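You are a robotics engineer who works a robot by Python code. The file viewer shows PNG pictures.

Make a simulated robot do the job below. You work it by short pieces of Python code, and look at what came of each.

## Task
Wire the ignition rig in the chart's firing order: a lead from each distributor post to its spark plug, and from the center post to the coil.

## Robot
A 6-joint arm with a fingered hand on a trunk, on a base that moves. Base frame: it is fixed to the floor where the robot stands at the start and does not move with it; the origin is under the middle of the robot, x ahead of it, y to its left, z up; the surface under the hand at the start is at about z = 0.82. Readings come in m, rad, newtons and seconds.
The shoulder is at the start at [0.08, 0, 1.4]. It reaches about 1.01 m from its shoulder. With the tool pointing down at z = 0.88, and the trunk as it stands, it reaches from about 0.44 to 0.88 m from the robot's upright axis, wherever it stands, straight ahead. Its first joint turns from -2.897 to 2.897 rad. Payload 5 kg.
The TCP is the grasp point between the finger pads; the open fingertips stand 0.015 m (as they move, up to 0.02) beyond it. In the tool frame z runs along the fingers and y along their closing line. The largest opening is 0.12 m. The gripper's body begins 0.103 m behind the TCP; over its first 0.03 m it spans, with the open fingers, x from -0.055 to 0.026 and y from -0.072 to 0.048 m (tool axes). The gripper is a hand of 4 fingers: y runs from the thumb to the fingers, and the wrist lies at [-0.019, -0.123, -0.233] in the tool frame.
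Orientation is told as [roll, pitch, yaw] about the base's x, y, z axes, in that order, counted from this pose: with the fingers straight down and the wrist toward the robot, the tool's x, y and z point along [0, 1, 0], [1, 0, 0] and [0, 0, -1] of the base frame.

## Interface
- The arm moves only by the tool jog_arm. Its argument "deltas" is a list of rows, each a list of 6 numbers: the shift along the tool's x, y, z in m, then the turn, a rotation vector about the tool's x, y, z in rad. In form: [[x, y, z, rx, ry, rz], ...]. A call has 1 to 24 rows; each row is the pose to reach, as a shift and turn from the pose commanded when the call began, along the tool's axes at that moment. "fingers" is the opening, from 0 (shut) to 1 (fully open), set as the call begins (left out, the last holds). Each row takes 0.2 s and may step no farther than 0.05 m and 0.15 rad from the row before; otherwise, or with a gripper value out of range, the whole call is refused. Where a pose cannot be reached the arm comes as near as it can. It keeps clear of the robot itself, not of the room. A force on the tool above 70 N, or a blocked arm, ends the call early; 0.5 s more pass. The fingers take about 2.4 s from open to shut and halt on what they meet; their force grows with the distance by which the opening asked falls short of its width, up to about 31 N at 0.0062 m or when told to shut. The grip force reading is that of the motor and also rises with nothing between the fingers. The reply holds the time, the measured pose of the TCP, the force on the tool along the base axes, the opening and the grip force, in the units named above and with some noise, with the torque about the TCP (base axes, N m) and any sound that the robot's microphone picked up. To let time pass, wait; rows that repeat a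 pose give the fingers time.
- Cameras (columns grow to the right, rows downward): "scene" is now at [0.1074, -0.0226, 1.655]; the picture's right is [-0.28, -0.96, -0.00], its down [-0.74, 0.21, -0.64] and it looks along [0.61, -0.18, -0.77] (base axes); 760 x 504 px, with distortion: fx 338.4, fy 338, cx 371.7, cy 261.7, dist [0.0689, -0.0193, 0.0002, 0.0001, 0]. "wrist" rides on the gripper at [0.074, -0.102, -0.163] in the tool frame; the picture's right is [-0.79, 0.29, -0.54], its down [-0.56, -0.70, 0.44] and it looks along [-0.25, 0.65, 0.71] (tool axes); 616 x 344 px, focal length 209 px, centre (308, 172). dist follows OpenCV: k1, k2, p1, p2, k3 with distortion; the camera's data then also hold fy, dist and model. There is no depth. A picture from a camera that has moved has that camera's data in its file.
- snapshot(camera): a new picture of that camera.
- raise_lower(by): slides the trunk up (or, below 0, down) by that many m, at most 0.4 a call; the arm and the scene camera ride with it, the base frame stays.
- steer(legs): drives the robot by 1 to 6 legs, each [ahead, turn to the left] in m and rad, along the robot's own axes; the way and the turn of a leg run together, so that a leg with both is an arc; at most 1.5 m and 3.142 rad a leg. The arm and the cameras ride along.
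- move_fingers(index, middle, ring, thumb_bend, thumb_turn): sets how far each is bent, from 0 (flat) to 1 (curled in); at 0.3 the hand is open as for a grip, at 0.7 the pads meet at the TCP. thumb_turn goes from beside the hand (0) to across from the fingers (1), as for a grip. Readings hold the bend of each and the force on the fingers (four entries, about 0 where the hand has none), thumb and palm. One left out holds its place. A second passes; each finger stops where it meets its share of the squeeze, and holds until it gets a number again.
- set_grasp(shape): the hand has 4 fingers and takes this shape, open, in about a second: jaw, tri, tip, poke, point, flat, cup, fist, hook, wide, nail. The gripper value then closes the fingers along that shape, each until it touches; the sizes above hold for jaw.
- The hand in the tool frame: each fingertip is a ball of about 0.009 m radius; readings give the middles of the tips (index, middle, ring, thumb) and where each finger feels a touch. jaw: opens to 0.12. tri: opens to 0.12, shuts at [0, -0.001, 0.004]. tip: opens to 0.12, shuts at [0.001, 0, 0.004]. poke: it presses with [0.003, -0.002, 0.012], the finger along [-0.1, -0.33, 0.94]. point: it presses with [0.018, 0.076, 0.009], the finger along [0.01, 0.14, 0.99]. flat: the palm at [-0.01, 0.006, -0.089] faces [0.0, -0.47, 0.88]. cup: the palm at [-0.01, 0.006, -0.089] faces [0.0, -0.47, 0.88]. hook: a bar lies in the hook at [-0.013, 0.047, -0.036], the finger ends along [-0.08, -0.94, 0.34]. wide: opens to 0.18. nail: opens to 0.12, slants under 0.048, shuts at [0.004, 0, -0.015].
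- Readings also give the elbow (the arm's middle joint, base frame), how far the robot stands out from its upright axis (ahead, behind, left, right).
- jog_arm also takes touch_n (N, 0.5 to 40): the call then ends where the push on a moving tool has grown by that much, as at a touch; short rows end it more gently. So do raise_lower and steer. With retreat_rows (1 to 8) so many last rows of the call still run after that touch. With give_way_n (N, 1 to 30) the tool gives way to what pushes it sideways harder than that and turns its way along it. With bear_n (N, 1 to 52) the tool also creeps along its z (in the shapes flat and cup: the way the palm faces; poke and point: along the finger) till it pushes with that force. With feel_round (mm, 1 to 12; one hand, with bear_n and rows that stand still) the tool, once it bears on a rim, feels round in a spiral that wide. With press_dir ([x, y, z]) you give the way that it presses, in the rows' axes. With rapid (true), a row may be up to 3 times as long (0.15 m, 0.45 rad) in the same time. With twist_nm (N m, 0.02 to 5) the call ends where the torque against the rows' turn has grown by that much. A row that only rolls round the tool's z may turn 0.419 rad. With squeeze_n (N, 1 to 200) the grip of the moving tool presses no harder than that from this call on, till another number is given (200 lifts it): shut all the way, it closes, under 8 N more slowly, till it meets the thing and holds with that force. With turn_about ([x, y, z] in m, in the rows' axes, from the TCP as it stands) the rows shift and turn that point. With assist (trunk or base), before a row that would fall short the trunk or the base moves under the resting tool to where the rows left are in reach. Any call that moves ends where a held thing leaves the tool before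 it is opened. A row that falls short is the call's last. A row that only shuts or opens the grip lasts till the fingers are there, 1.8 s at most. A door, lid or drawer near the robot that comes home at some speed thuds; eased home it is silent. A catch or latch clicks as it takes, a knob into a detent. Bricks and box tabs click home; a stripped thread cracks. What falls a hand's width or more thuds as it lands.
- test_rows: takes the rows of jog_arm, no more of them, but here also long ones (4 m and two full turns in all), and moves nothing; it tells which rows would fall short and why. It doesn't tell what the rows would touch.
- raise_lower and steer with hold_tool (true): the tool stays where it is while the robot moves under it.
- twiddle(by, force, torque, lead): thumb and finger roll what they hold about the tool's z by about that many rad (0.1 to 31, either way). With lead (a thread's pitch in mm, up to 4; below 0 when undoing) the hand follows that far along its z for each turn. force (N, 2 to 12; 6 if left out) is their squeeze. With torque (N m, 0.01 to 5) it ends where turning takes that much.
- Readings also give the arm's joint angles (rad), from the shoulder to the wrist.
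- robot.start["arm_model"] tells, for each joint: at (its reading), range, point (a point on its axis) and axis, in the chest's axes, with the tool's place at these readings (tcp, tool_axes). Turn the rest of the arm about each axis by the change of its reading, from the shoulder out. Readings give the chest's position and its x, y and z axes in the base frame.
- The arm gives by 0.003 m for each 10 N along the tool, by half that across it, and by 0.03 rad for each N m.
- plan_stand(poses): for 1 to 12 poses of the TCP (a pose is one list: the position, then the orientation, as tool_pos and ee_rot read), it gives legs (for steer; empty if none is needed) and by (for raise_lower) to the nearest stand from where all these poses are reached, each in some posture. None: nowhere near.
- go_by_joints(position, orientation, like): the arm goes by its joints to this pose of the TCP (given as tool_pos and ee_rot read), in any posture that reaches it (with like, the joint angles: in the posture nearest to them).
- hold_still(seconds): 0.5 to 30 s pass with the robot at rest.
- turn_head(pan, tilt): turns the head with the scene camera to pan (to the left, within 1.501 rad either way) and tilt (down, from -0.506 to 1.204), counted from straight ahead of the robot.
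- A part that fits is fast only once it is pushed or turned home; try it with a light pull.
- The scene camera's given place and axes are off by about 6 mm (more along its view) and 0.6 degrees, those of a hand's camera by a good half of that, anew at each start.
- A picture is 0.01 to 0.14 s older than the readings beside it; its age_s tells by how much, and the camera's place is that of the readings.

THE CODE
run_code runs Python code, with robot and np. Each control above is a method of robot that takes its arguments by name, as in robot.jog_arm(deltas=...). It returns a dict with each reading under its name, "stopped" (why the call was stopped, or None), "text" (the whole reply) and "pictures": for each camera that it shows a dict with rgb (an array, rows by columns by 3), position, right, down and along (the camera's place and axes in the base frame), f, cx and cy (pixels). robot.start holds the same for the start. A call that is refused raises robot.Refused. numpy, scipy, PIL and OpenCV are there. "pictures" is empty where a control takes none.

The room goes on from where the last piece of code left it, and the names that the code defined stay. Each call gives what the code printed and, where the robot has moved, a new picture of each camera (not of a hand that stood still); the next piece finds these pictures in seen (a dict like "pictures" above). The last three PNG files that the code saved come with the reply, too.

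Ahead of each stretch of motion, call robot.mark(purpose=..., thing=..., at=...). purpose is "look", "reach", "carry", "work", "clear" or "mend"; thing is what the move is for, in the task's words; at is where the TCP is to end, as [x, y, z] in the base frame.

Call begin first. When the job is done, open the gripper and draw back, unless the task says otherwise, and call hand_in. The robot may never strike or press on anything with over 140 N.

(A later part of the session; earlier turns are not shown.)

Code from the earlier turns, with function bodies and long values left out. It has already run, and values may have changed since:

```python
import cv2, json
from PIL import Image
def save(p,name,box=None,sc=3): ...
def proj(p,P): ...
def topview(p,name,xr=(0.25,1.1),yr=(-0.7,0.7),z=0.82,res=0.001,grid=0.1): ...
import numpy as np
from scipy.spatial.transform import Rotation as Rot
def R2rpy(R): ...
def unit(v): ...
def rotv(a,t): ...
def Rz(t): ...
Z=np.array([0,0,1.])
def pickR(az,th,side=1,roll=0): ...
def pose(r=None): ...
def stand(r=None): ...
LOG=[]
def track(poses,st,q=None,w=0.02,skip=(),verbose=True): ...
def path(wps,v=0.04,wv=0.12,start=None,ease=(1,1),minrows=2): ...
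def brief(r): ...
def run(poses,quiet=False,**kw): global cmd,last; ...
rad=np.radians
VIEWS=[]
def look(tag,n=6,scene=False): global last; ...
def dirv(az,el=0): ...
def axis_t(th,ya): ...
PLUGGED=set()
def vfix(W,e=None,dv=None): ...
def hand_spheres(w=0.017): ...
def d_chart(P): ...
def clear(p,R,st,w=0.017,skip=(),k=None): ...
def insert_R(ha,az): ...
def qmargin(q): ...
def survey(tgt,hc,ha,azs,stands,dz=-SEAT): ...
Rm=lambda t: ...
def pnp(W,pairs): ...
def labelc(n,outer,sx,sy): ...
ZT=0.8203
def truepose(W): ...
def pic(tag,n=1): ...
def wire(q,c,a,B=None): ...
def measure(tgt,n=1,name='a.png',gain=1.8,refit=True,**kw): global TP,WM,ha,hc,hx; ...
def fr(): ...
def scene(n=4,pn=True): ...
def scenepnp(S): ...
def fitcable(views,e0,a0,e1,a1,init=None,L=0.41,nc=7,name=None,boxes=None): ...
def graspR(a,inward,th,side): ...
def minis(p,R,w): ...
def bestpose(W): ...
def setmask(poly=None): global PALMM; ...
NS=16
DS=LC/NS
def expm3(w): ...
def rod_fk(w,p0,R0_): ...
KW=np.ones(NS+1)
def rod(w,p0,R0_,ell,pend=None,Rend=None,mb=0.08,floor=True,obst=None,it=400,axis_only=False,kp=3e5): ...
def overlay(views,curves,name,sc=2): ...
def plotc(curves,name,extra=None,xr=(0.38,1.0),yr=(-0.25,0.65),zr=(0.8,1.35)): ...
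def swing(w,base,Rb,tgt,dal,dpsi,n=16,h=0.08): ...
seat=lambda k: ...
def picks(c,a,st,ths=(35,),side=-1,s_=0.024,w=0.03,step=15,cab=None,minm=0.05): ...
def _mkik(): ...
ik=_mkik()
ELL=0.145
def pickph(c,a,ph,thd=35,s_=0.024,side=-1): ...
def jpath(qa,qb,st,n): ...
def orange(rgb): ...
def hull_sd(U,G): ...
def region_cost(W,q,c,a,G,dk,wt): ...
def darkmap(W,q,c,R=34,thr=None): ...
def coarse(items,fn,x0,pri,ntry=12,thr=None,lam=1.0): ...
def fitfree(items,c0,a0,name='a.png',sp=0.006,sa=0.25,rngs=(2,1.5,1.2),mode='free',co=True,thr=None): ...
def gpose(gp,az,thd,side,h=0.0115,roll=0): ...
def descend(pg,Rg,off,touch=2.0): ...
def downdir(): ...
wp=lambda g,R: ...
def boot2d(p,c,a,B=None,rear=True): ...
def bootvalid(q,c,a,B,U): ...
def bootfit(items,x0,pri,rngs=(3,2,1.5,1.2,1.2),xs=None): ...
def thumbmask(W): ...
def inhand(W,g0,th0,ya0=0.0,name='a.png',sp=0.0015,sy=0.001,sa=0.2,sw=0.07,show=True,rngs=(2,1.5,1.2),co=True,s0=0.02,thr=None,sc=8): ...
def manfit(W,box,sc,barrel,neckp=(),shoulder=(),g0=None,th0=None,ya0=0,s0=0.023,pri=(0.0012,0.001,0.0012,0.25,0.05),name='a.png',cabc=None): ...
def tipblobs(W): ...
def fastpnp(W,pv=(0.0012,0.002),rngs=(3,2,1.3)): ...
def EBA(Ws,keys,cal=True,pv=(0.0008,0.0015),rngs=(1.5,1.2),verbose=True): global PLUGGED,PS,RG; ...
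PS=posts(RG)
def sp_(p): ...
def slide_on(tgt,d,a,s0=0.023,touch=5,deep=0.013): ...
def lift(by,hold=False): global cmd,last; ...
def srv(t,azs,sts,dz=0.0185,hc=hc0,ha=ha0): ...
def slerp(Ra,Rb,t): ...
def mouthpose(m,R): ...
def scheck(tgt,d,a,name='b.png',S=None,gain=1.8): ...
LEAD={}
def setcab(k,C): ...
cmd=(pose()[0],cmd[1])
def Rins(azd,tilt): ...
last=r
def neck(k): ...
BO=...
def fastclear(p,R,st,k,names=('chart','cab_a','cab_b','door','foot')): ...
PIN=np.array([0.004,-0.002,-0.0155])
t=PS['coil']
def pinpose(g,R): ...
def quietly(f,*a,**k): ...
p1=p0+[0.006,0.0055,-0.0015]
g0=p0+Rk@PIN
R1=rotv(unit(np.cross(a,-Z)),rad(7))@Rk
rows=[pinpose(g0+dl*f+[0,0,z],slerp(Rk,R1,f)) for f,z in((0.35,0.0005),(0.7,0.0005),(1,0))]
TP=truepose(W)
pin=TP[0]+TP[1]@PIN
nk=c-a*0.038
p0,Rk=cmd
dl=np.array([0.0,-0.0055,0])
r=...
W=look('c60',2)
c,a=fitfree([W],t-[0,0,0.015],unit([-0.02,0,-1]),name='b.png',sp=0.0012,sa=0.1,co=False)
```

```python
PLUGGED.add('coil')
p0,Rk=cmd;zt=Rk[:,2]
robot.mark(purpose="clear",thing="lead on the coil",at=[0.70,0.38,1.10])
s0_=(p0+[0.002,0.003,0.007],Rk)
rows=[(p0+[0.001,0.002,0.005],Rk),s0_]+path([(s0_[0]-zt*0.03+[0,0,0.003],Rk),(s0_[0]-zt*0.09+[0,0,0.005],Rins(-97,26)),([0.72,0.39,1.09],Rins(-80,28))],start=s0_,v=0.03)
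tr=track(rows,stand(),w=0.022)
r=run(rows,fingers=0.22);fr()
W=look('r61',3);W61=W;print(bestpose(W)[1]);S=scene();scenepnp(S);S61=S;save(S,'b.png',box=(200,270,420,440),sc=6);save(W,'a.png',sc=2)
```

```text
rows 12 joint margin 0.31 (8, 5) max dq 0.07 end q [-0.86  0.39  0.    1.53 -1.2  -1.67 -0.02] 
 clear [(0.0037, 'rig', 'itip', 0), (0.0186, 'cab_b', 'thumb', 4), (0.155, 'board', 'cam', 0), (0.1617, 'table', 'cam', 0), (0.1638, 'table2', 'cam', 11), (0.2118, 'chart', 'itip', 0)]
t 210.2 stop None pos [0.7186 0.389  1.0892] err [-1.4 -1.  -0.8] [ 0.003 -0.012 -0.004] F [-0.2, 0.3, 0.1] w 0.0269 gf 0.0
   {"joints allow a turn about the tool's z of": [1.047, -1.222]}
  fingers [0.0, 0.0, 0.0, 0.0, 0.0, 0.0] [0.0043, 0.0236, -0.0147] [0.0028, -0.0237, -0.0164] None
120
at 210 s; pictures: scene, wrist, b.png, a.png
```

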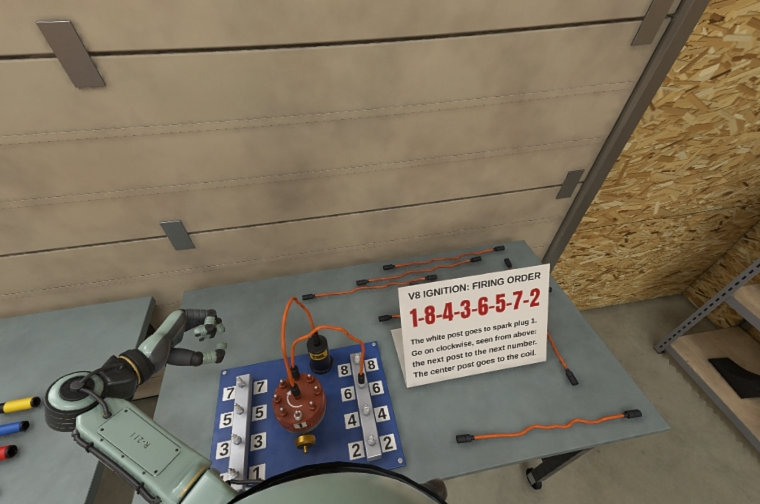

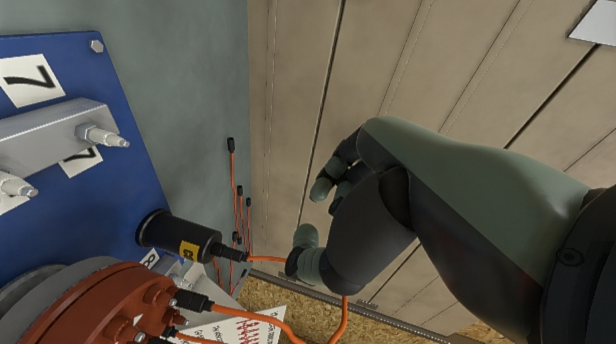

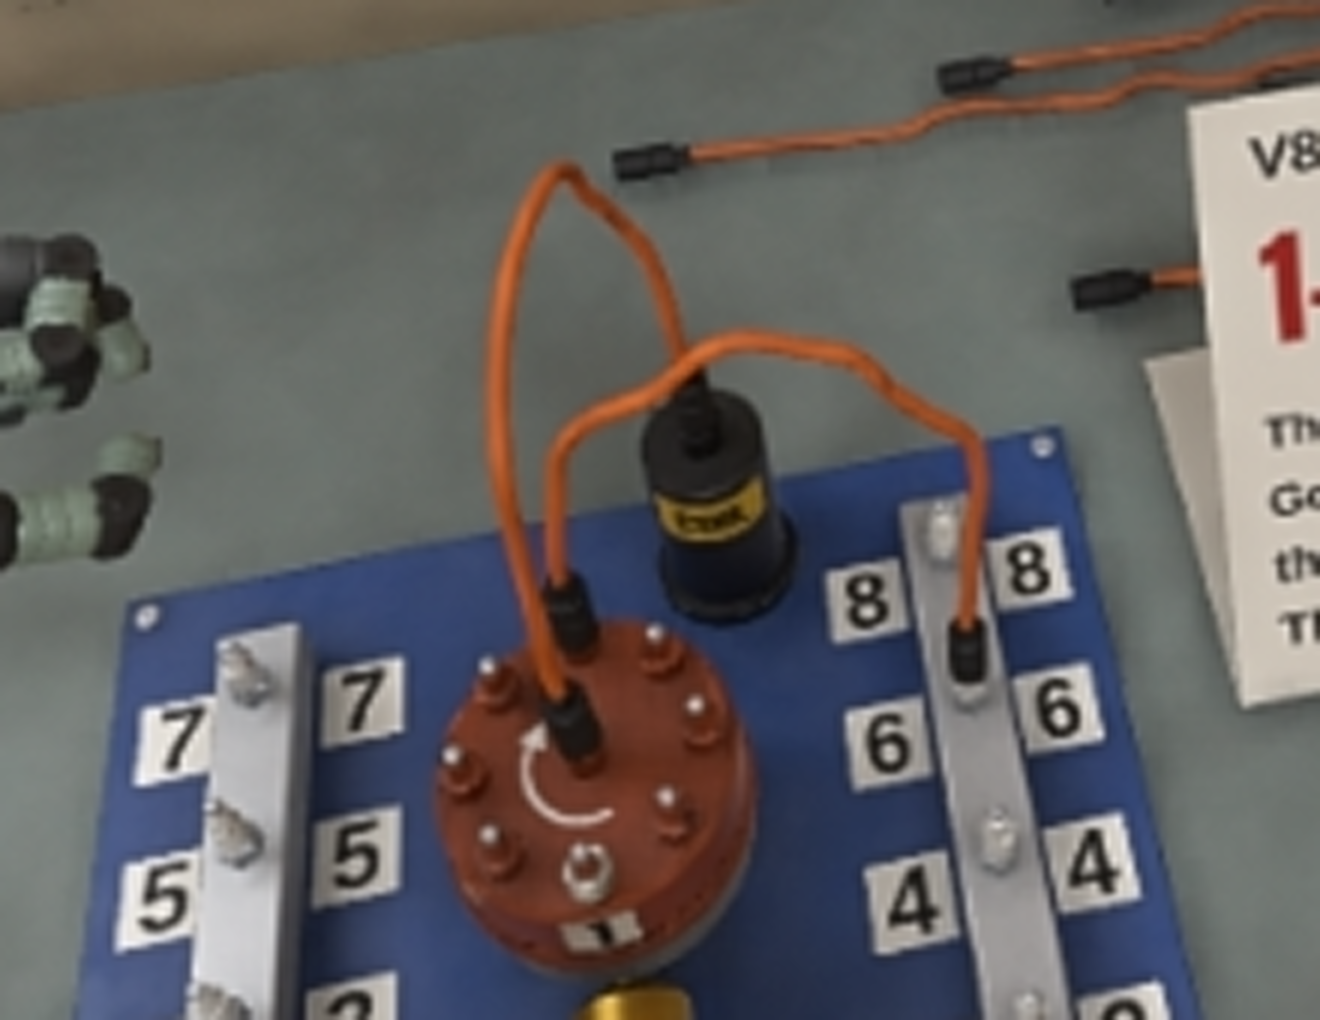

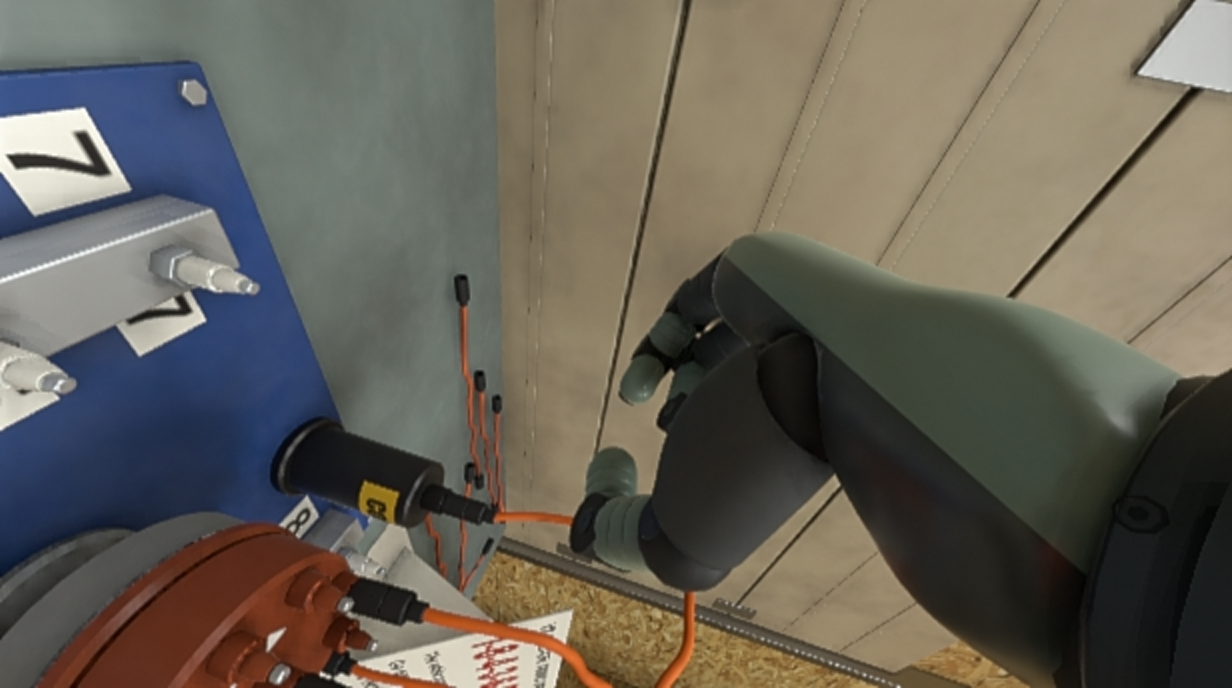

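```python
def arch0(e0,e1,H,lean=(0,0)):
    t=np.linspace(0,1,9)[1:-1,None];return e0+(e1-e0)*(0.5-0.5*np.cos(np.pi*t))+np.r_[lean,H]*np.sin(np.pi*t)**0.7
Ca=fitcable([W61,S61],neck('C'),-Z,neck('coil'),-Z,init=arch0(neck('C'),neck('coil'),0.16,(0.02,0.02)))
Cb=fitcable([W61,S61],neck('S6'),-Z,neck('P4'),-Z,init=arch0(neck('S6'),neck('P4'),0.15,(0.02,0)))
overlay([W61,S61],[(Ca,(0,255,0)),(Cb,(0,255,255))],'a.png');setcab('a',Ca);setcab('b',Cb);print(np.round(Ca[::6],3));print(np.round(Cb[::6],3))
hc0=np.array([0.0275,-0.0035,-0.0055]);ha0=axis_t(rad(21),0)
def srv(t,azs,sts,hc=hc0,ha=ha0):
    print('==',t)
    for azd in azs:
        R=insert_R(ha,rad(azd));p=PS[t]-[0,0,0.016]-R@hc;o=[]
        for st in sts:
            k=ik(p,R,st,False);o.append('%5.2f/%5.2f'%(qmargin(k[0][0]),qmargin(k[1][0])) if k else '     -     ')
        print('%4d'%azd,' '.join(o),clear(p,R,sts[1],0.012)[:2])
sts=[(0.05,0,0,1.5),(0.1,0,0,1.5),(0.15,0,0,1.5),(0.05,0.08,0,1.5),(0.1,0.08,0,1.5),(0.0,0.17,0,1.5)]
P0SET=set(PLUGGED)
for t,azs in(('P5',(45,50,55,60,65)),('P6',(10,20,30,40,60)),('S7',(-45,-30,-15,0)),('S5',(-45,-30,-15)),('P3',(-75,-68,-60))):
    srv(t,azs,sts);PLUGGED.add(t)
PLUGGED.clear();PLUGGED.update(P0SET)
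```

```text
[[0.611 0.263 1.016]
 [0.635 0.269 1.05 ]
 [0.653 0.271 1.086]
 [0.659 0.266 1.128]
 [0.678 0.257 1.159]
 [0.716 0.248 1.166]
 [0.749 0.243 1.145]
 [0.765 0.255 1.109]
 [0.76  0.256 1.069]
 [0.751 0.228 1.035]]
[[0.646 0.106 0.932]
 [0.651 0.102 0.975]
 [0.679 0.106 1.009]
 [0.699 0.124 1.041]
 [0.698 0.148 1.077]
 [0.685 0.171 1.11 ]
 [0.666 0.199 1.13 ]
 [0.661 0.234 1.118]
 [0.668 0.252 1.083]
 [0.665 0.259 1.044]]
== P5
  45  0.19/ 0.47  0.22/ 0.34  0.22/ 0.22  0.13/ 0.37  0.16/ 0.34 -0.00/ 0.25 [(-0.0052, 'rig', 'index'), (0.006, 'cab_a', 'curl')]
  50  0.14/ 0.45  0.18/ 0.39  0.20/ 0.27  0.09/ 0.29  0.12/ 0.26 -0.06/ 0.19 [(-0.0027, 'rig', 'index'), (0.0092, 'cab_a', 'curl')]
  55  0.09/ 0.37  0.14/ 0.35  0.17/ 0.31  0.04/ 0.22  0.09/ 0.19 -0.14/ 0.12 [(0.0002, 'rig', 'index'), (0.0124, 'cab_a', 'curl')]
  60  0.04/ 0.29  0.10/ 0.27  0.14/ 0.26 -0.02/ 0.15  0.04/ 0.11 -0.06/ 0.07 [(0.0032, 'rig', 'index'), (0.0157, 'cab_a', 'curl')]
  65 -0.02/ 0.22  0.05/ 0.20  0.10/ 0.19 -0.08/ 0.08 -0.00/ 0.05  0.04/ 0.04 [(0.0054, 'rig', 'ttip'), (0.0189, 'cab_a', 'curl')]
== P6
  10  0.11/ 0.11 -0.01/-0.01 -0.13/-0.13  0.09/ 0.09 -0.03/-0.03  0.25/ 0.25 [(0.0002, 'rig', 'index'), (0.0124, 'cab_a', 'curl')]
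  20  0.17/ 0.17  0.05/ 0.05 -0.07/-0.07  0.17/ 0.17  0.05/ 0.05  0.25/ 0.34 [(0.0054, 'rig', 'ttip'), (0.0189, 'cab_a', 'curl')]
  30  0.25/ 0.25  0.12/ 0.12  0.00/ 0.00  0.25/ 0.26  0.14/ 0.14  0.16/ 0.43 [(0.0054, 'rig', 'ttip'), (0.0252, 'cab_a', 'curl')]
  40  0.24/ 0.34  0.21/ 0.21  0.09/ 0.09  0.18/ 0.36  0.19/ 0.23  0.08/ 0.27 [(0.0048, 'rig', 'index'), (0.0295, 'cab_a', 'index')]
  60  0.07/ 0.25  0.12/ 0.24  0.14/ 0.23  0.01/ 0.10  0.06/ 0.07 -0.12/ 0.01 [(0.0036, 'rig', 'index'), (0.0352, 'cab_a', 'itip')]
== S7
 -45      -       0.39/ 0.39  0.68/ 0.33  0.73/ 0.26  0.64/ 0.18  0.67/ 0.15 [(0.0054, 'rig', 'ttip'), (0.0574, 'board', 'cam')]
 -30  0.64/ 0.29  0.68/ 0.17  0.59/ 0.11  0.59/ 0.04  0.49/-0.01  0.55/-0.12 [(-0.018, 'rig', 'cam'), (0.0574, 'board', 'cam')]
 -15  0.66/ 0.02  0.55/-0.09  0.46/-0.11  0.50/ 0.09  0.39/ 0.08  0.49/-0.24 [(0.0054, 'rig', 'ttip'), (0.0574, 'board', 'cam')]
   0  0.60/-0.02  0.49/ 0.07  0.39/ 0.38  0.47/ 0.47  0.36/ 0.25  0.35/ 0.50 [(-0.0001, 'rig', 'cam'), (0.0387, 'cab_a', 'wrist')]
== S5
 -45  0.54/ 0.39  0.75/ 0.30  0.67/ 0.26  0.60/ 0.16  0.51/ 0.14  0.50/ 0.05 [(0.0054, 'rig', 'ttip'), (0.0574, 'board', 'cam')]
 -30  0.64/ 0.14  0.56/ 0.10  0.49/ 0.09  0.45/-0.02  0.37/-0.02  0.38/-0.10 [(0.0054, 'rig', 'ttip'), (0.0574, 'board', 'cam')]
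 -15  0.51/-0.10  0.43/-0.11  0.36/-0.08  0.35/ 0.06  0.26/-0.01  0.32/ 0.14 [(0.0054, 'rig', 'ttip'), (0.0574, 'board', 'cam')]
== P3
 -75  0.49/ 0.18  0.40/ 0.14  0.31/ 0.13  0.55/ 0.05  0.46/ 0.03  0.54/-0.04 [(0.0054, 'rig', 'ttip'), (0.0223, 'cab_a', 'thumb')]
 -68  0.59/ 0.09  0.50/ 0.07  0.41/ 0.06  0.53/-0.03  0.44/-0.03  0.47/-0.12 [(0.0054, 'rig', 'ttip'), (0.0183, 'cab_a', 'thumb')]
 -60  0.61/-0.00  0.53/-0.01  0.46/-0.01  0.45/-0.11  0.36/-0.10  0.40/-0.07 [(0.0015, 'rig', 'thumb'), (0.0139, 'cab_a', 'thumb')]
at 210 s; pictures: a.png
```

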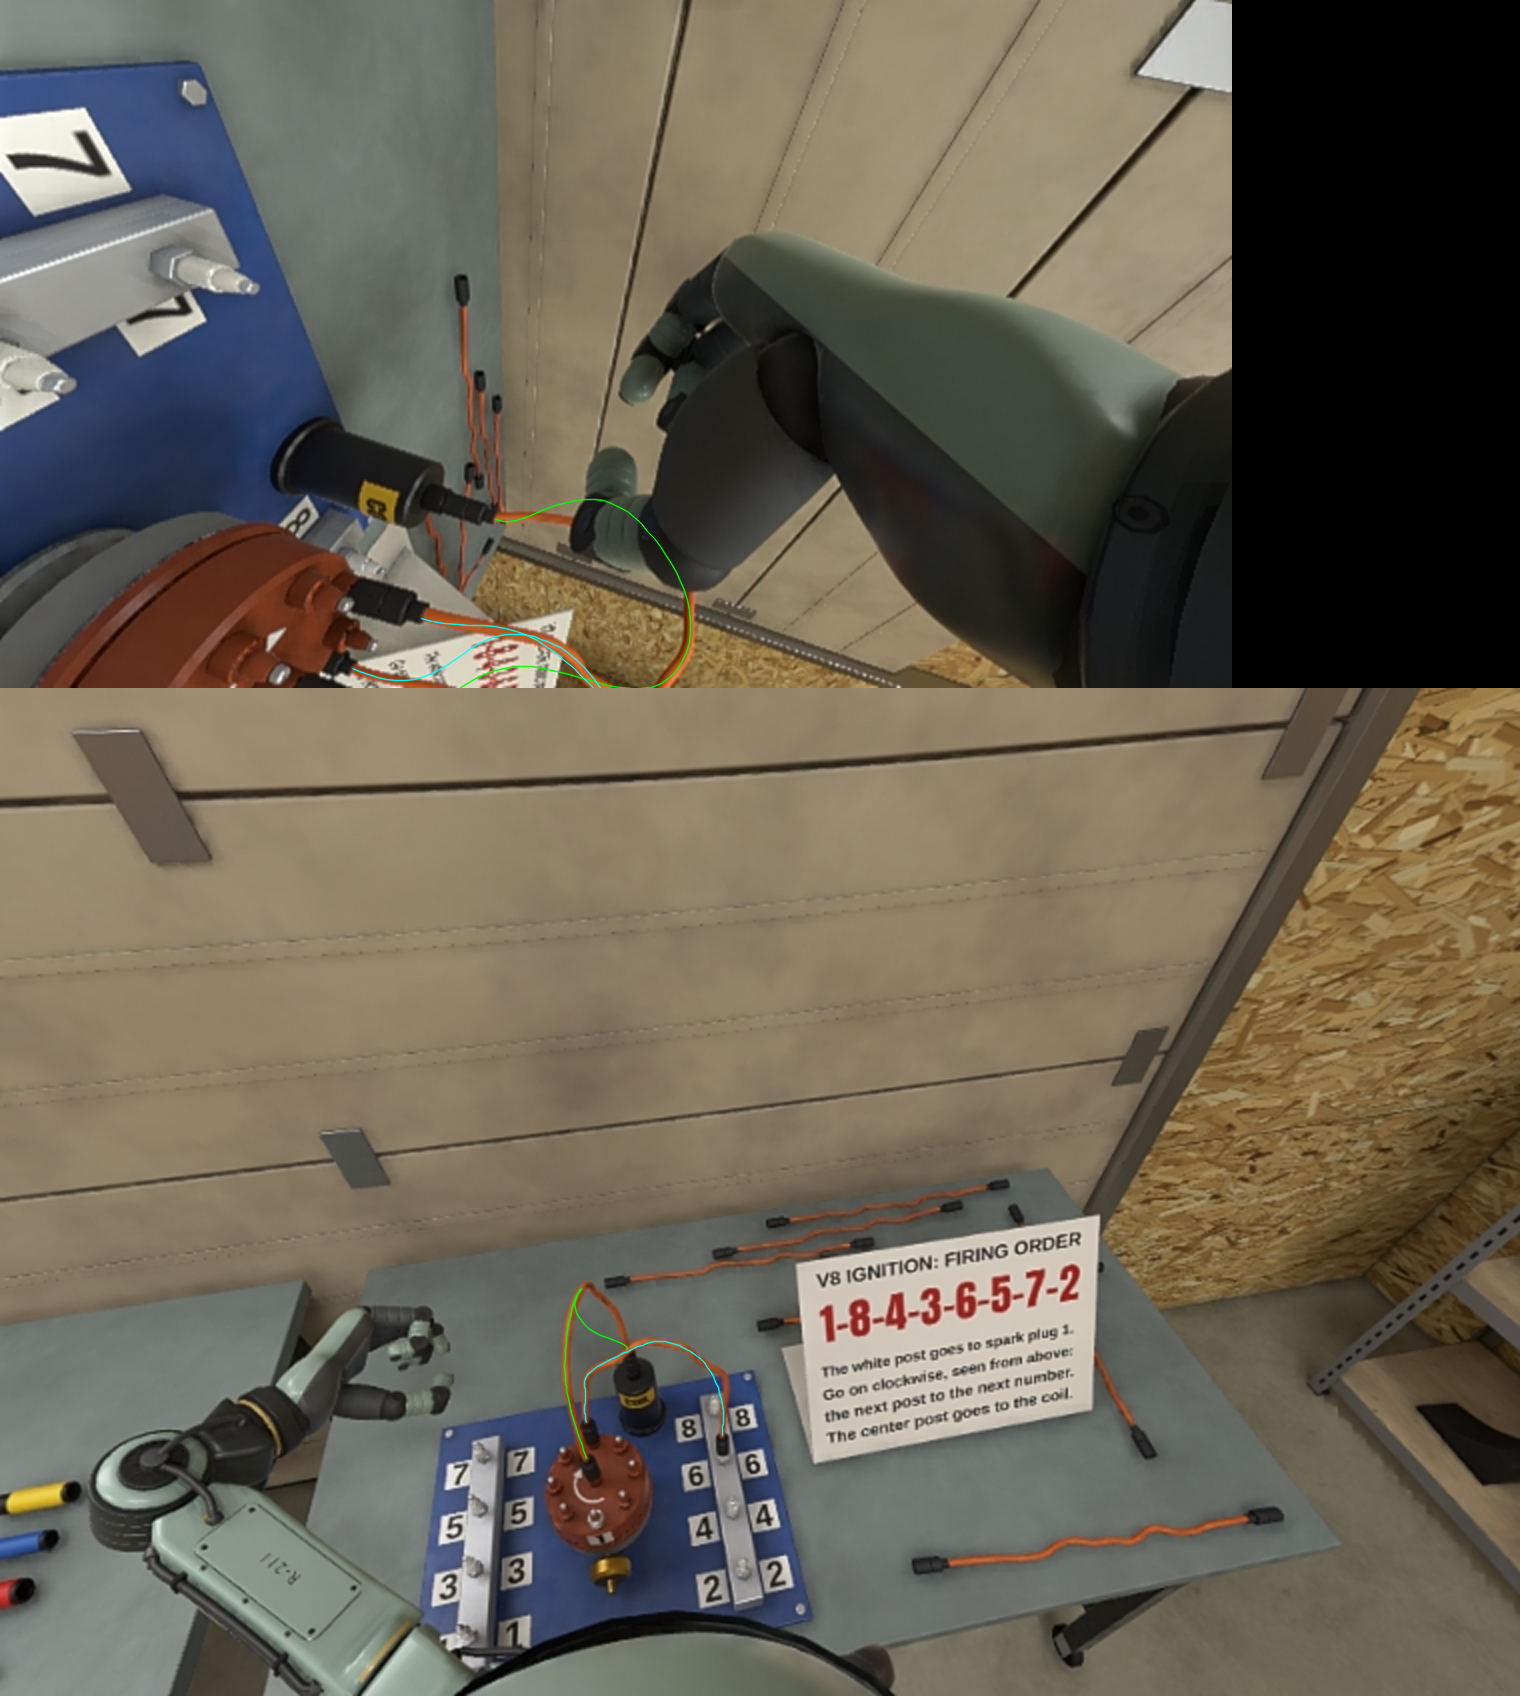

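```python
for g in((0.46,-0.565),(0.53,-0.4),(0.5,-0.15),(0.5,-0.02),(0.45,0.12),(0.5,0.57)):
    print('grip',g)
    for st in((0.05,-0.03,0,1.555),(-0.05,-0.03,0,1.555),(0.05,-0.03,0,1.48)):
        o=[]
        for azd in range(-180,180,20):
            pg,Rg=gpose(np.array(g),rad(azd),20,-1,h=0.0105);k=ik(pg,Rg,st,False)
            if k:
                m=[qmargin(x[0]) for x in k];i=int(np.argmax(m));o.append('%d:%s%.1f'%(azd,'AB'[i],m[i]) if m[i]>0.04 else '')
        print('   ',st[0],st[3],' '.join(x for x in o if x))
```

```text
grip (0.46, -0.565)
    0.05 1.555 -40:A0.6 -20:A0.6 0:A0.6 20:A0.7 40:A0.2
    -0.05 1.555 0:A0.3
    0.05 1.48 -60:A0.7 -40:A0.6 -20:A0.5 0:A0.5 20:A0.6 40:A0.7 60:A0.5
grip (0.53, -0.4)
    0.05 1.555 -60:B0.5 -40:A0.6 -20:A0.4 0:A0.4 20:A0.4 40:A0.4 60:A0.6 80:A0.6
    -0.05 1.555 -20:A0.6 0:A0.6 20:A0.6 40:A0.6 60:A0.5
    0.05 1.48 -80:A0.3 -60:A0.4 -40:A0.5 -20:A0.4 0:A0.3 20:A0.3 40:A0.4 60:A0.5 80:A0.6 100:A0.6
grip (0.5, -0.15)
    0.05 1.555 -180:A0.4 -120:A0.3 -100:A0.1 -80:B0.1 -60:B0.3 -40:A0.3 -20:A0.2 0:A0.1 80:A0.1 100:A0.3 120:A0.4 140:A0.5 160:A0.4
    -0.05 1.555 -60:B0.3 -40:B0.4 -20:A0.4 0:A0.3 20:A0.2 40:A0.2 60:A0.2 80:A0.3 100:A0.5 120:A0.7
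    0.05 1.48 -60:A0.1 -40:A0.2 -20:A0.1 80:A0.1 100:A0.2 120:A0.3 140:A0.2 160:A0.1
grip (0.5, -0.02)
    0.05 1.555 -180:A0.3 -160:A0.3 -140:A0.3 -120:A0.3 -100:A0.2 -80:A0.1 -60:B0.1 -40:B0.2 -20:A0.3 0:A0.1 100:A0.1 120:A0.2 140:A0.4 160:A0.4
    -0.05 1.555 -40:B0.3 -20:A0.5 0:A0.4 20:A0.3 40:A0.2 60:A0.2 80:A0.2 100:A0.3 120:A0.5 140:A0.6
    0.05 1.48 -180:A0.1 -20:A0.2 0:A0.1 100:A0.0 120:A0.2 140:A0.3 160:A0.2
grip (0.45, 0.12)
    0.05 1.555 -180:A0.4 -160:A0.3 -140:A0.2 -120:A0.2 -100:A0.2 -80:A0.1 -60:A0.1 -40:B0.1 -20:B0.2 0:A0.3 20:A0.1 140:A0.2 160:A0.3
    -0.05 1.555 -180:A0.5 -40:B0.1 -20:B0.3 0:A0.4 20:A0.3 40:A0.2 60:A0.1 80:A0.1 100:A0.2 120:A0.3 140:A0.4 160:A0.6
    0.05 1.48 -180:A0.2 -160:A0.1 0:A0.2 20:A0.1 140:A0.1 160:A0.2
grip (0.5, 0.57)
    0.05 1.555 
    -0.05 1.555 
    0.05 1.48 80:A0.6 100:A0.8 120:A0.8 140:A0.6
at 210 s; pictures: none, as the robot has not moved
```

```python
Cb0=np.array([[0.646,0.106,0.932],[0.653,0.103,0.967],[0.665,0.095,1.003],[0.679,0.097,1.036],[0.69,0.112,1.063],[0.695,0.135,1.09],[0.692,0.16,1.112],[0.68,0.19,1.127],[0.668,0.22,1.122],[0.664,0.243,1.10],[0.664,0.254,1.068],[0.657,0.263,1.01]])
setcab('b',np.repeat(Cb0,2,0))
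def shst(sx,sy,hd,z): return (sx-0.08*np.cos(hd),sy-0.08*np.sin(hd),hd,z)
hd=rad(-22)
for nm,ths in(('G_l',(20,12)),('H_l',(0,-10,-20,-30)),('I_l',(10,0,-10,-20)),('E_l',(-20,-28))):
    c,azd,sd=BO[nm];gp=c-dirv(rad(azd))*0.026;print(nm)
    for y in(0.0,-0.05,-0.1,-0.15):
        o=[]
        for th in ths:
            pg,Rg=gpose(gp,rad(azd),th,sd,h=0.0105);best=None
            for x in np.arange(0.2,0.441,0.01):
                for z in(1.5,1.53,1.555):
                    st=shst(x,y,hd,z);k=ik(pg,Rg,st,False)
                    if not k or k[0][0][3]<0.42: continue
                    cl=fastclear(pg,Rg,st,k,('chart','cab_a','cab_b'))
                    if best is None or cl[0]>best[0][0]: best=(cl,x,z)
            o.append('th%d: %+.3f %-5s sx%.2f z%.2f'%(th,best[0][0],best[0][1],best[1],best[2]) if best else 'th%d: -'%th+' '*24)
        print('  sy%+.2f'%y,' | '.join(o))
print(ELL,NS,DS)
for tilt in(0,20,45,70,90,120,150):
    a=dirv(rad(90),rad(tilt-90));Rb=graspR(-a,[1,0,0],0,-1);z_=-a;x_=np.array([1.,0,0]);Rb=np.array([x_,np.cross(z_,x_),z_]).T
    w,P,Rs=rod(np.tile([0.08,0,0],(NS,1))*np.sign(1),np.array([0,0,2.]),Rb,ELL,floor=False,it=1500);print(tilt,np.round(P[-2]-[0,0,2],3),np.round(P[:,2].max()-2,3))
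```

```text
G_l
  sy+0.00 th20: +0.015 cab_b sx0.38 z1.55 | th12: +0.014 cab_b sx0.37 z1.55
  sy-0.05 th20: +0.031 cab_b sx0.39 z1.55 | th12: +0.023 cab_b sx0.39 z1.55
  sy-0.10 th20: +0.044 chart sx0.41 z1.55 | th12: +0.037 cab_b sx0.41 z1.55
  sy-0.15 th20: +0.029 chart sx0.44 z1.55 | th12: +0.049 cab_b sx0.44 z1.55
H_l
  sy+0.00 th0: -0.011 chart sx0.34 z1.53 | th-10: +0.013 chart sx0.36 z1.55 | th-20: +0.033 chart sx0.37 z1.55 | th-30: +0.033 cab_b sx0.39 z1.55
  sy-0.05 th0: -0.014 chart sx0.37 z1.55 | th-10: +0.002 chart sx0.37 z1.55 | th-20: +0.024 chart sx0.38 z1.55 | th-30: +0.046 chart sx0.40 z1.55
  sy-0.10 th0: -0.017 chart sx0.35 z1.53 | th-10: -0.003 chart sx0.38 z1.55 | th-20: +0.012 chart sx0.37 z1.53 | th-30: +0.034 chart sx0.42 z1.55
  sy-0.15 th0: -0.015 chart sx0.36 z1.53 | th-10: -0.011 chart sx0.37 z1.53 | th-20: +0.004 chart sx0.42 z1.55 | th-30: +0.017 chart sx0.42 z1.53
I_l
  sy+0.00 th10: +0.017 chart sx0.44 z1.55 | th0: +0.013 chart sx0.43 z1.55 | th-10: +0.017 chart sx0.42 z1.55 | th-20: +0.017 chart sx0.42 z1.55
  sy-0.05 th10: +0.014 chart sx0.43 z1.55 | th0: +0.015 chart sx0.42 z1.55 | th-10: +0.012 chart sx0.42 z1.55 | th-20: +0.017 chart sx0.42 z1.55
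  sy-0.10 th10: +0.007 chart sx0.40 z1.53 | th0: +0.012 chart sx0.42 z1.55 | th-10: +0.013 chart sx0.42 z1.55 | th-20: +0.010 chart sx0.43 z1.55
  sy-0.15 th10: +0.005 chart sx0.43 z1.55 | th0: +0.015 chart sx0.42 z1.55 | th-10: +0.022 chart sx0.42 z1.55 | th-20: +0.010 chart sx0.41 z1.53
E_l
  sy+0.00 th-20: +0.004 chart sx0.20 z1.50 | th-28: -0.009 cab_b sx0.22 z1.55
  sy-0.05 th-20: +0.004 chart sx0.20 z1.50 | th-28: -0.004 cab_b sx0.44 z1.55
  sy-0.10 th-20: +0.004 chart sx0.20 z1.50 | th-28: +0.002 cab_b sx0.44 z1.55
  sy-0.15 th-20: +0.004 chart sx0.20 z1.50 | th-28: +0.007 cab_b sx0.44 z1.55
0.145 16 0.02625
Traceback (most recent call last):
  File "code132", line 23, in <module>
    w,P,Rs=rod(np.tile([0.08,0,0],(NS,1))*np.sign(1),np.array([0,0,2.]),Rb,ELL,floor=False,it=1500);print(tilt,np.round(P[-2]-[0,0,2],3),np.round(P[:,2].max()-2,3))
           ~~~^^^^^^^^^^^^^^^^^^^^^^^^^^^^^^^^^^^^^^^^^^^^^^^^^^^^^^^^^^^^^^^^^^^^^^^^^^^^^^^^^^^^^
  File "code49", line 32, in rod
    o=minimize(f,w.ravel(),jac=True,method='L-BFGS-B',options=dict(maxiter=it,maxcor=30));w=o.x.reshape(-1,3)
  File "code49", line 19, in f
    w=x.reshape(-1,3);P,Rs,Jr=rod_fk(w,p0,R0_);E=0.5*(KW[:,None]*w*w).sum()/DS+(m*P[:,2]).sum();F=np.zeros_like(P);F[:,2]=m;T=np.zeros(3)
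                              ~~~~~~^^^^^^^^^^
  File "code49", line 12, in rod_fk
    R=R@E[i];Rs.append(R);P.append(P[-1]+R[:,2]*(DS if i<NS else 0.0423))
        ~^^^
IndexError: index 16 is out of bounds for axis 0 with size 16
at 210 s; pictures: none, as the robot has not moved
```

```python
print(len(KW),KW)
def hangshape(tilt):
    a=dirv(rad(90),rad(tilt-90));z_=-a;x_=np.array([1.,0,0]);Rb=np.array([x_,np.cross(z_,x_),z_]).T
    w,P,Rs=rod(np.tile([0.08,0,0],(len(KW),1)),np.array([0,0,2.]),Rb,ELL,floor=False,it=1500);P=P-[0,0,2];P[-1]=P[-2]-[0,0,0.042]
    P=P+z_*0.016;return np.c_[-P[:,1],P[:,2]]
HS={}
for tilt in(0,20,45,70,90,120,150):
    HS[tilt]=hangshape(tilt);print(tilt,np.round(HS[tilt][-1],3),np.round(HS[tilt][:,1].max(),3),np.round(HS[tilt][8],3))
```

```text
17 [2. 1. 1. 1. 1. 1. 1. 1. 1. 1. 1. 1. 1. 1. 1. 1. 2.]
0 [ 0.205 -0.261] 0.063 [ 0.15  -0.017]
20 [ 0.203 -0.297] 0.045 [ 0.157 -0.051]
45 [ 0.192 -0.341] 0.024 [ 0.156 -0.093]
70 [ 0.172 -0.382] 0.008 [ 0.144 -0.132]
90 [ 0.15  -0.412] 0.0 [ 0.128 -0.161]
120 [ 0.107 -0.447] -0.008 [ 0.093 -0.196]
150 [ 0.056 -0.47 ] -0.014 [ 0.049 -0.218]
at 210 s; pictures: none, as the robot has not moved
```

```python
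def xform(pr,s0,s1):
    dR=Rz(s1[2]-s0[2]);return (dR@(pr[0]-[s0[0],s0[1],s0[3]])+[s1[0],s1[1],s1[3]],dR@pr[1])
def legs_to(s0,s1,back=False):
    d=np.array([s1[0]-s0[0],s1[1]-s0[1]]);L=np.linalg.norm(d);h=np.arctan2(*(d*(-1 if back else 1))[::-1])
    L_=[[0,float(h-s0[2])],[float(-L if back else L),0],[0,float(s1[2]-h)]];return [l for l in L_ if abs(l[0])>0.003 or abs(l[1])>0.012]
def drivecheck(pr,s0,legs,w=0.03):
    x,y,h,z=s0;out={}
    for L,T in legs:
        for i in range(8):
            h+=T/16;x+=L/8*np.cos(h);y+=L/8*np.sin(h);h+=T/16;st=(x,y,h,z);p,R=xform(pr,s0,st)
            for d,n,part in clear(p,R,st,w):
                if n not in out or d<out[n][0]: out[n]=(d,n,part)
    print('drive end',np.round(st,3),'tcp',np.round(p,3),sorted(out.values())[:4]);return st
def drive(legs,**kw):
    global cmd,last
    s0=stand();e=cmd[0]-pose()[0];last=robot.steer(legs=legs,**kw);s1=stand();cmd=xform(cmd,s0,s1)
    print('stand',np.round(s1,4),last['stopped']);brief(last);return last
HD=rad(-24);SF=shst(0.395,-0.05,HD,1.555);s0=stand();s0h=s0[:3]+(1.555,)
c,a=LEAD['G'];pg,Rg=gpose(c-a*0.026,rad(91.2),20,-1,h=0.0105,roll=rad(-2))
trav=xform((np.array([0.95,0.17,1.27]),rotv(np.array([0,-1.,0]),rad(25))@pickR(rad(91),rad(0),-1)),SF,s0h);print(trav[0])
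start=(cmd[0]+[0,0,0.055],cmd[1])
rows=path([trav],start=start,v=0.04,wv=0.13);tr=track(rows,s0h,w=0.03)
lg=legs_to(s0h,SF);print(lg);drivecheck(trav,s0h,lg)
t1=xform(trav,s0h,SF);rows2=path([(pg+[0,0,0.16],slerp(t1[1],Rg,0.7)),(pg+[0,0,0.022],Rg)],start=t1,v=0.045,wv=0.13);tr2=track(rows2,SF,q=tr['q'],w=0.03)
```

```text
[0.6414 0.595  1.27  ]
rows 12 joint margin 0.32 (3, 5) max dq 0.09 end q [-0.94  0.32  0.    2.18 -0.45 -1.48  0.29] 
 clear [(0.1327, 'cab_a', 'thumb', 0), (0.1618, 'cab_b', 'thumb', 0), (0.1957, 'rig', 'thumb', 0), (0.2196, 'table2', 'cam', 0), (0.3094, 'table', 'fore', 11), (0.3139, 'board', 'fore', 11)]
[[0, -0.8021270271484724], [0.26061497955044494, 0], [0, 0.3883479624535233]]
drive end [ 0.322 -0.017 -0.419  1.555] tcp [0.95 0.17 1.27] [(0.0923, 'cab_a', 'thumb'), (0.1317, 'cab_b', 'fore'), (0.1502, 'door', 'index'), (0.1751, 'chart', 'fore')]
rows 12 joint margin 0.54 (4, 1) max dq 0.19 end q [-0.77  0.45  0.    0.74  0.13 -0.44  0.35] 
 clear [(0.019, 'cab_b', 'fore', 9), (0.025, 'table', 'thumb', 11), (0.0502, 'chart', 'fore', 11), (0.0721, 'cab_a', 'fore', 7), (0.0878, 'rig', 'fore', 11), (0.101, 'door', 'index', 11)]
at 210 s; pictures: none, as the robot has not moved
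```

```python
print([(V['tag'],np.round(V['along'],2).tolist()) for V in VIEWS if V['along'][0]<0.3])
print({k:(v if k not in('pictures','arm_model','text') else '..') for k,v in robot.start.items()})
for p in([1.0,0.22,0.83],[1.08,-0.08,0.83],[1.12,0.0,0.83]):
    print(robot.plan_stand(poses=[[*p,*map(float,R2rpy(Rg))]])['text'])
print([l for l in LOG if 'stands out' in l][0][-700:])
```

```text
[('at6t', [0.28, -0.95, -0.15]), ('over6t', [-0.03, -0.8, -0.6]), ('at6t', [-0.06, -0.8, -0.6]), ('grip6t', [-0.05, -0.82, -0.57])]
{'stopped': None, 'text': '..', 't': 0.0, 'tool_pos': [0.4881, -0.523, 1.21], 'ee_rot': [0.001, 0.0, 0.001], 'wrist_force': [0.3, -0.6, -0.7], 'ft_torque': [0.03, 0.01, 0.02], 'gripper_width': 0.1197, 'grasp_force': 0.0, 'shape': 'jaw', 'bend': [0.3, 0.3, 0.3, 0.3, 0.97], 'finger forces': [0.0, 0.1, 0.1, 0.0, 0.0, 0.0], 'fingertips': [[0.0085, 0.0684, 0.0035], [-0.015, 0.0685, 0.0051], [-0.0369, 0.0692, 0.0007], [-0.0004, -0.0689, 0.0022]], 'joint angles': [1.087, 0.995, 0.0, 1.442, 0.63, -2.011, -0.688], 'elbow': [0.2483, -0.3212, 1.2093], 'trunk travel left (down, up)': [-0.679, 0.161], 'robot x, y, heading': [-0.0013, 0.0014, 0.003], 'stands out': [0.58, 0.296, 0.338, 0.599], 'chest position': [0.0007, -0.0009, 1.3998], 'chest axes': [[1.0, 0.0, -0.0001], [0.0, 1.0, 0.0002], [0.0001, -0.0002, 1.0]], 'head pan, tilt': [-0.279, 0.88], 'pictures': '..', 'arm_model': '..'}
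legs: [[0.075, 0.0]]
by: -0.3
legs: [[0.0, -0.464], [0.3354, 0.0], [0.0, 0.464]]
by: -0.1
legs: [[0.0, -0.321], [0.2372, 0.0], [0.0, 0.321]]
by: -0.3
 [0.0, 0.03, -0.01]
gripper_width: 0.041
grasp_force: 0.1
shape: tip
bend: [0.57, 0.93, 0.95, 0.57, 1.0]
finger forces: [0.1, 0.0, 0.0, 0.0, 0.1, 0.1]
fingertips: [[-0.0003, 0.028, 0.0035], [-0.0119, -0.0041, -0.0563], [-0.0333, -0.0073, -0.0654], [-0.001, -0.0301, 0.0041]]
joint angles: [0.805, 0.253, 0.0, 1.789, 0.808, -1.77, -0.342]
elbow: [0.1789, -0.1013, 1.0182]
joints allow a turn about the tool's z of: [1.222, -0.873]
trunk travel left (down, up): [-0.679, 0.161]
robot x, y, heading: [-0.0013, 0.0014, 0.003]
stands out: [0.582, 0.296, 0.338, 0.397]
chest position: [0.0006, -0.0006, 1.3998]
chest axes: [[1.0, 0.0, 0.0], [0.0, 1.0, 0.0], [0.0, 0.0, 1.0]]
head pan, tilt: [-0.201, 0.799]
at 210 s; pictures: scene, wrist
```

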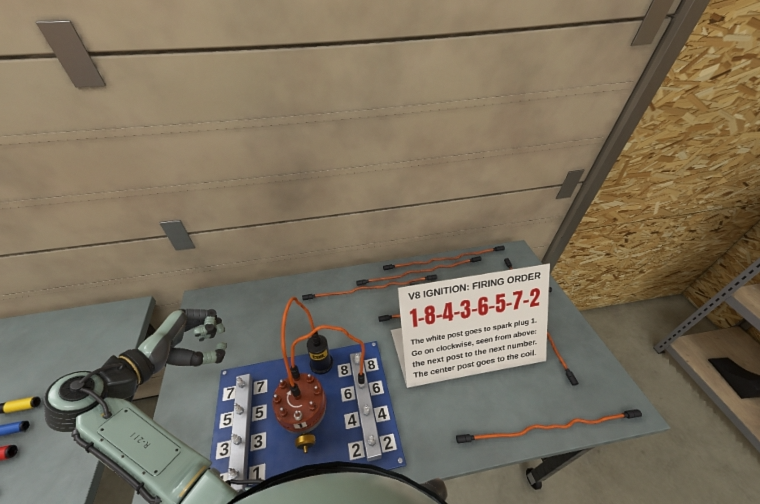

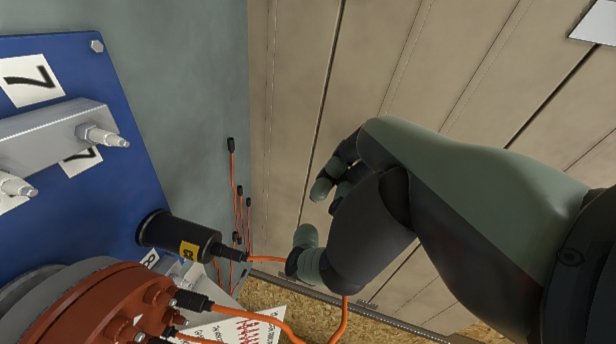

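```python
Vs=[V for V in VIEWS if V['along'][0]<0.3]
ims=[]
for V in (Vs[0],Vs[2]):
    print(V['position'],V['last']['chest position']);q=vfix(V);o=cv2.resize(V['rgb'],None,fx=2,fy=2,interpolation=cv2.INTER_CUBIC)
    for x,col in((0,(255,0,0)),(0.1,(0,255,0)),(0.2,(0,0,255))):
        U=proj(q,[[x,0,z] for z in np.linspace(0.3,1.4,12)]);print(np.round(U[[0,5,11]]))
        for u in U: cv2.circle(o,(int(u[0]*2),int(u[1]*2)),3,col,-1)
    ims.append(o)
Image.fromarray(np.vstack(ims)).save('a.png')
```

```text
[ 0.5896 -0.009   0.9143] [0.0003, 0.0003, 1.4007]
[[-10000. -10000.]
 [-10000. -10000.]
 [-10000. -10000.]]
[[-10000. -10000.]
 [-10000. -10000.]
 [-10000. -10000.]]
[[-10000. -10000.]
 [-10000. -10000.]
 [-10000. -10000.]]
[ 0.633  -0.0656  0.9691] [0.0004, 0.0003, 1.4007]
[[   130.    596.]
 [   448.   1801.]
 [-10000. -10000.]]
[[   108.    550.]
 [   365.   1670.]
 [-10000. -10000.]]
[[    85.    503.]
 [   268.   1519.]
 [-10000. -10000.]]
at 210 s; pictures: a.png
```

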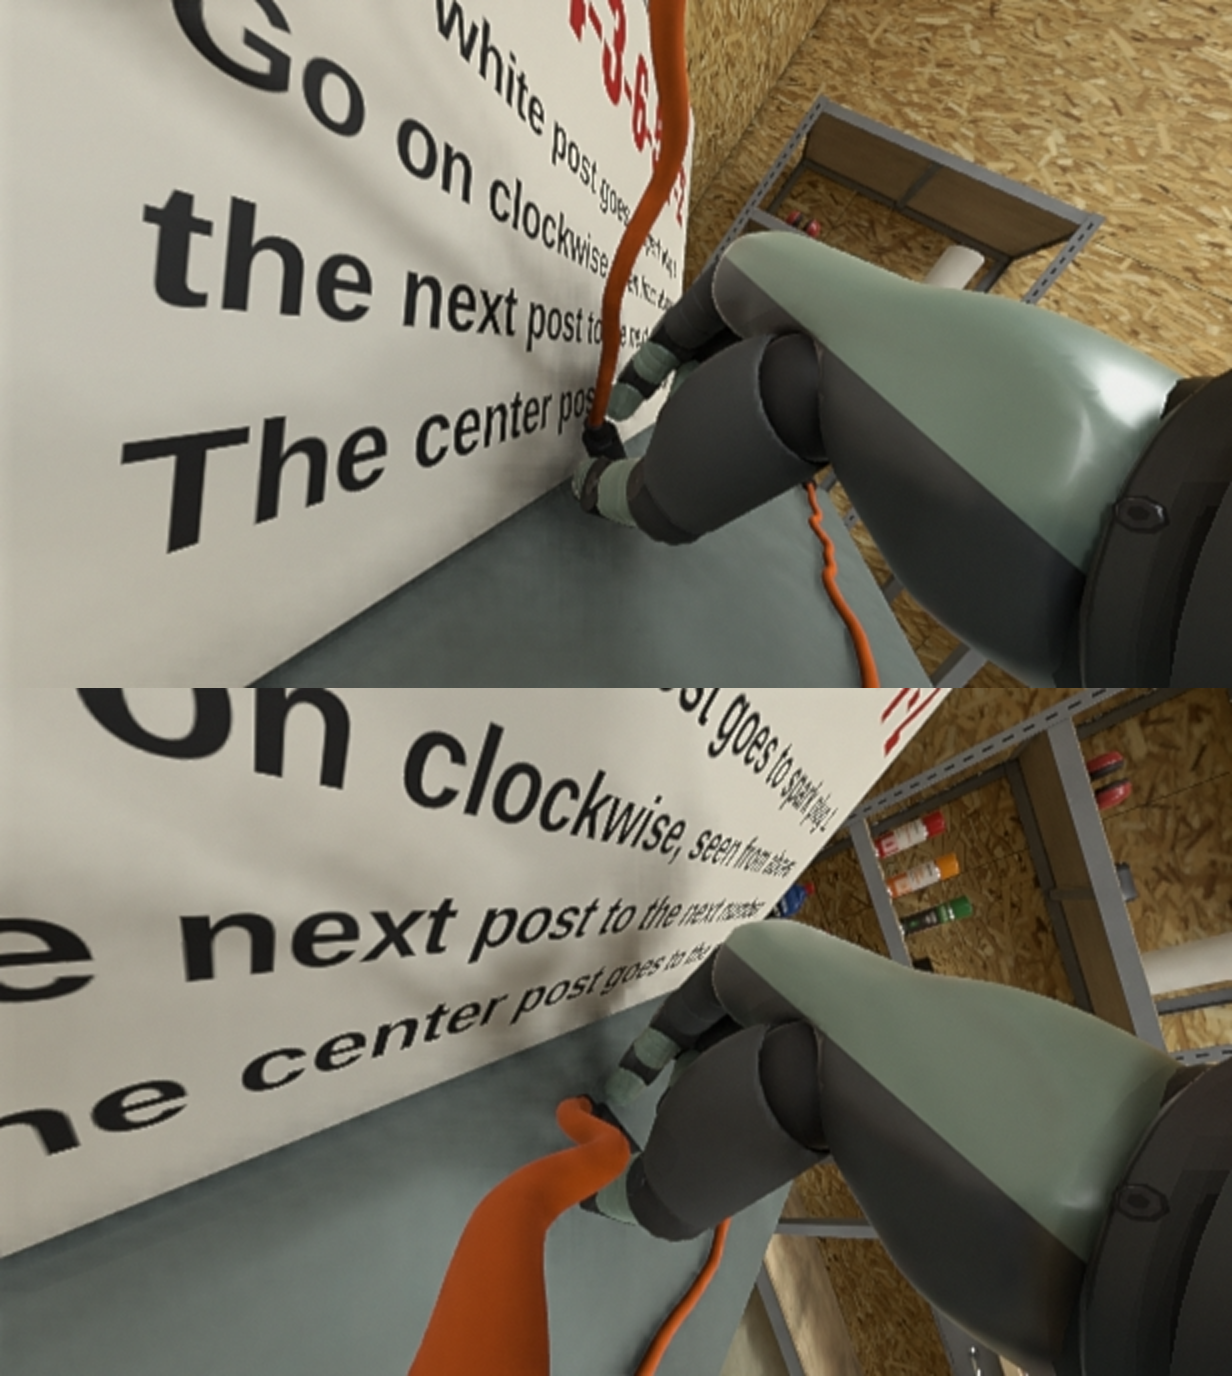

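```python
robot.mark(purpose="reach",thing="lead behind the rig (for spark plug 7)",at=list(map(float,pg)))
r=lift(0.055)
r=run(path([trav],v=0.04,wv=0.13))
r=drive(legs_to(stand(),SF))
```

```text
t 211.4 stop None pos [0.7181 0.3882 1.1438] err [-1.9 -1.8 -1.2] [ 0.003 -0.012 -0.003] F [-0.4, 0.2, -0.1] w 0.0269 gf 0.1
t 214.2 stop None pos [0.6372 0.593  1.2682] err [-4.2 -2.  -1.8] [ 0.004 -0.012 -0.003] F [-0.4, 0.1, 0.2] w 0.0269 gf 0.1
   {"joints allow a turn about the tool's z of": [1.222, -1.745]}
stand [ 0.3226 -0.0208 -0.4285  1.5552] None
t 220.4 stop None pos [0.9498 0.1605 1.2678] err [-3.6  1.4 -2.6] [-0.002 -0.01   0.005] F [-0.3, 0.1, -0.2] w 0.0269 gf 0.2
at 220 s; pictures: scene, wrist
```

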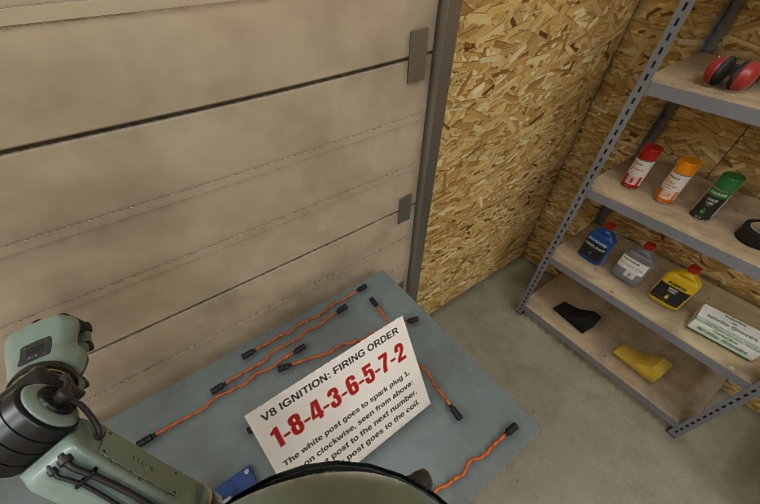

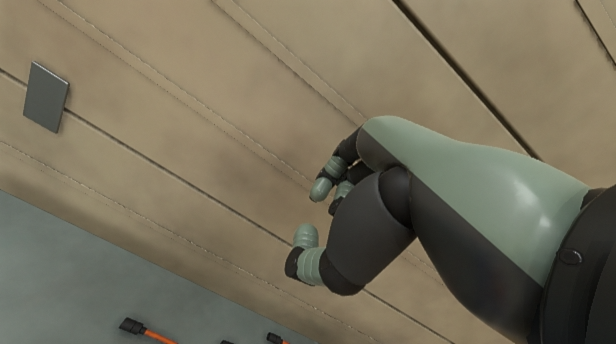

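```python
SFR=scene(6);topview(vfix(SFR),'b.png',xr=(0.4,1.16),yr=(-0.68,0.35),z=ZT+0.006,res=0.0008)
last=robot.turn_head(pan=0.6,tilt=0.85)
c,a=LEAD['G'];pg,Rg=gpose(c-a*0.026,rad(91.2),20,-1,h=0.0105,roll=rad(-2))
rows2=path([(pg+[0,0.012,0.16],slerp(cmd[1],Rg,0.7)),(pg+[0,0,0.022],Rg)],v=0.045,wv=0.13);tr2=track(rows2,stand(),w=0.03)
if tr2 and tr2['worst'][0][0]>0.008:
    r=run(rows2,fingers=0.23);fr()
    W=pic('h62',3);TP,n=bestpose(W);print(n,(TP[0]-cmd[0])*1000,Rot.from_matrix(TP[1]@cmd[1].T).as_rotvec())
    c1,a1=fitfree([W],c,a,name='a.png',mode='flat',sp=0.003,sa=0.05)
```

```text
rows 12 joint margin 0.56 (3, 1) max dq 0.19 end q [-0.79  0.46  0.    0.73  0.12 -0.44  0.36] 
 clear [(0.0175, 'cab_b', 'fore', 9), (0.025, 'table', 'thumb', 11), (0.0493, 'chart', 'fore', 11), (0.0628, 'cab_a', 'fore', 7), (0.0882, 'rig', 'fore', 11), (0.101, 'door', 'index', 11)]
t 224.8 stop None pos [1.0099 0.2281 0.8372] err [3.9 1.3 0.9] [ 0.    -0.014  0.002] F [0.7, -0.2, -0.7] w 0.0275 gf 0.1
   {"joints allow a turn about the tool's z of": [0.873, 0.0]}
  fingers [0.0, 0.1, 0.1, 0.1, 0.0, 0.1] [0.0032, 0.0244, -0.0151] [0.0028, -0.0237, -0.0164] None
0 [3.9998 0.3533 1.434 ] [ 0.0005 -0.014   0.0032]
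boot mouth [1.005  0.2501 0.829 ] axis [0.0015 1.     0.    ] az 89.9 el 0.0 sd [0.1 0.1 3. ] [0.3 2.9] n [45] rms 0.17
at 225 s; pictures: scene, wrist, b.png, a.png
```

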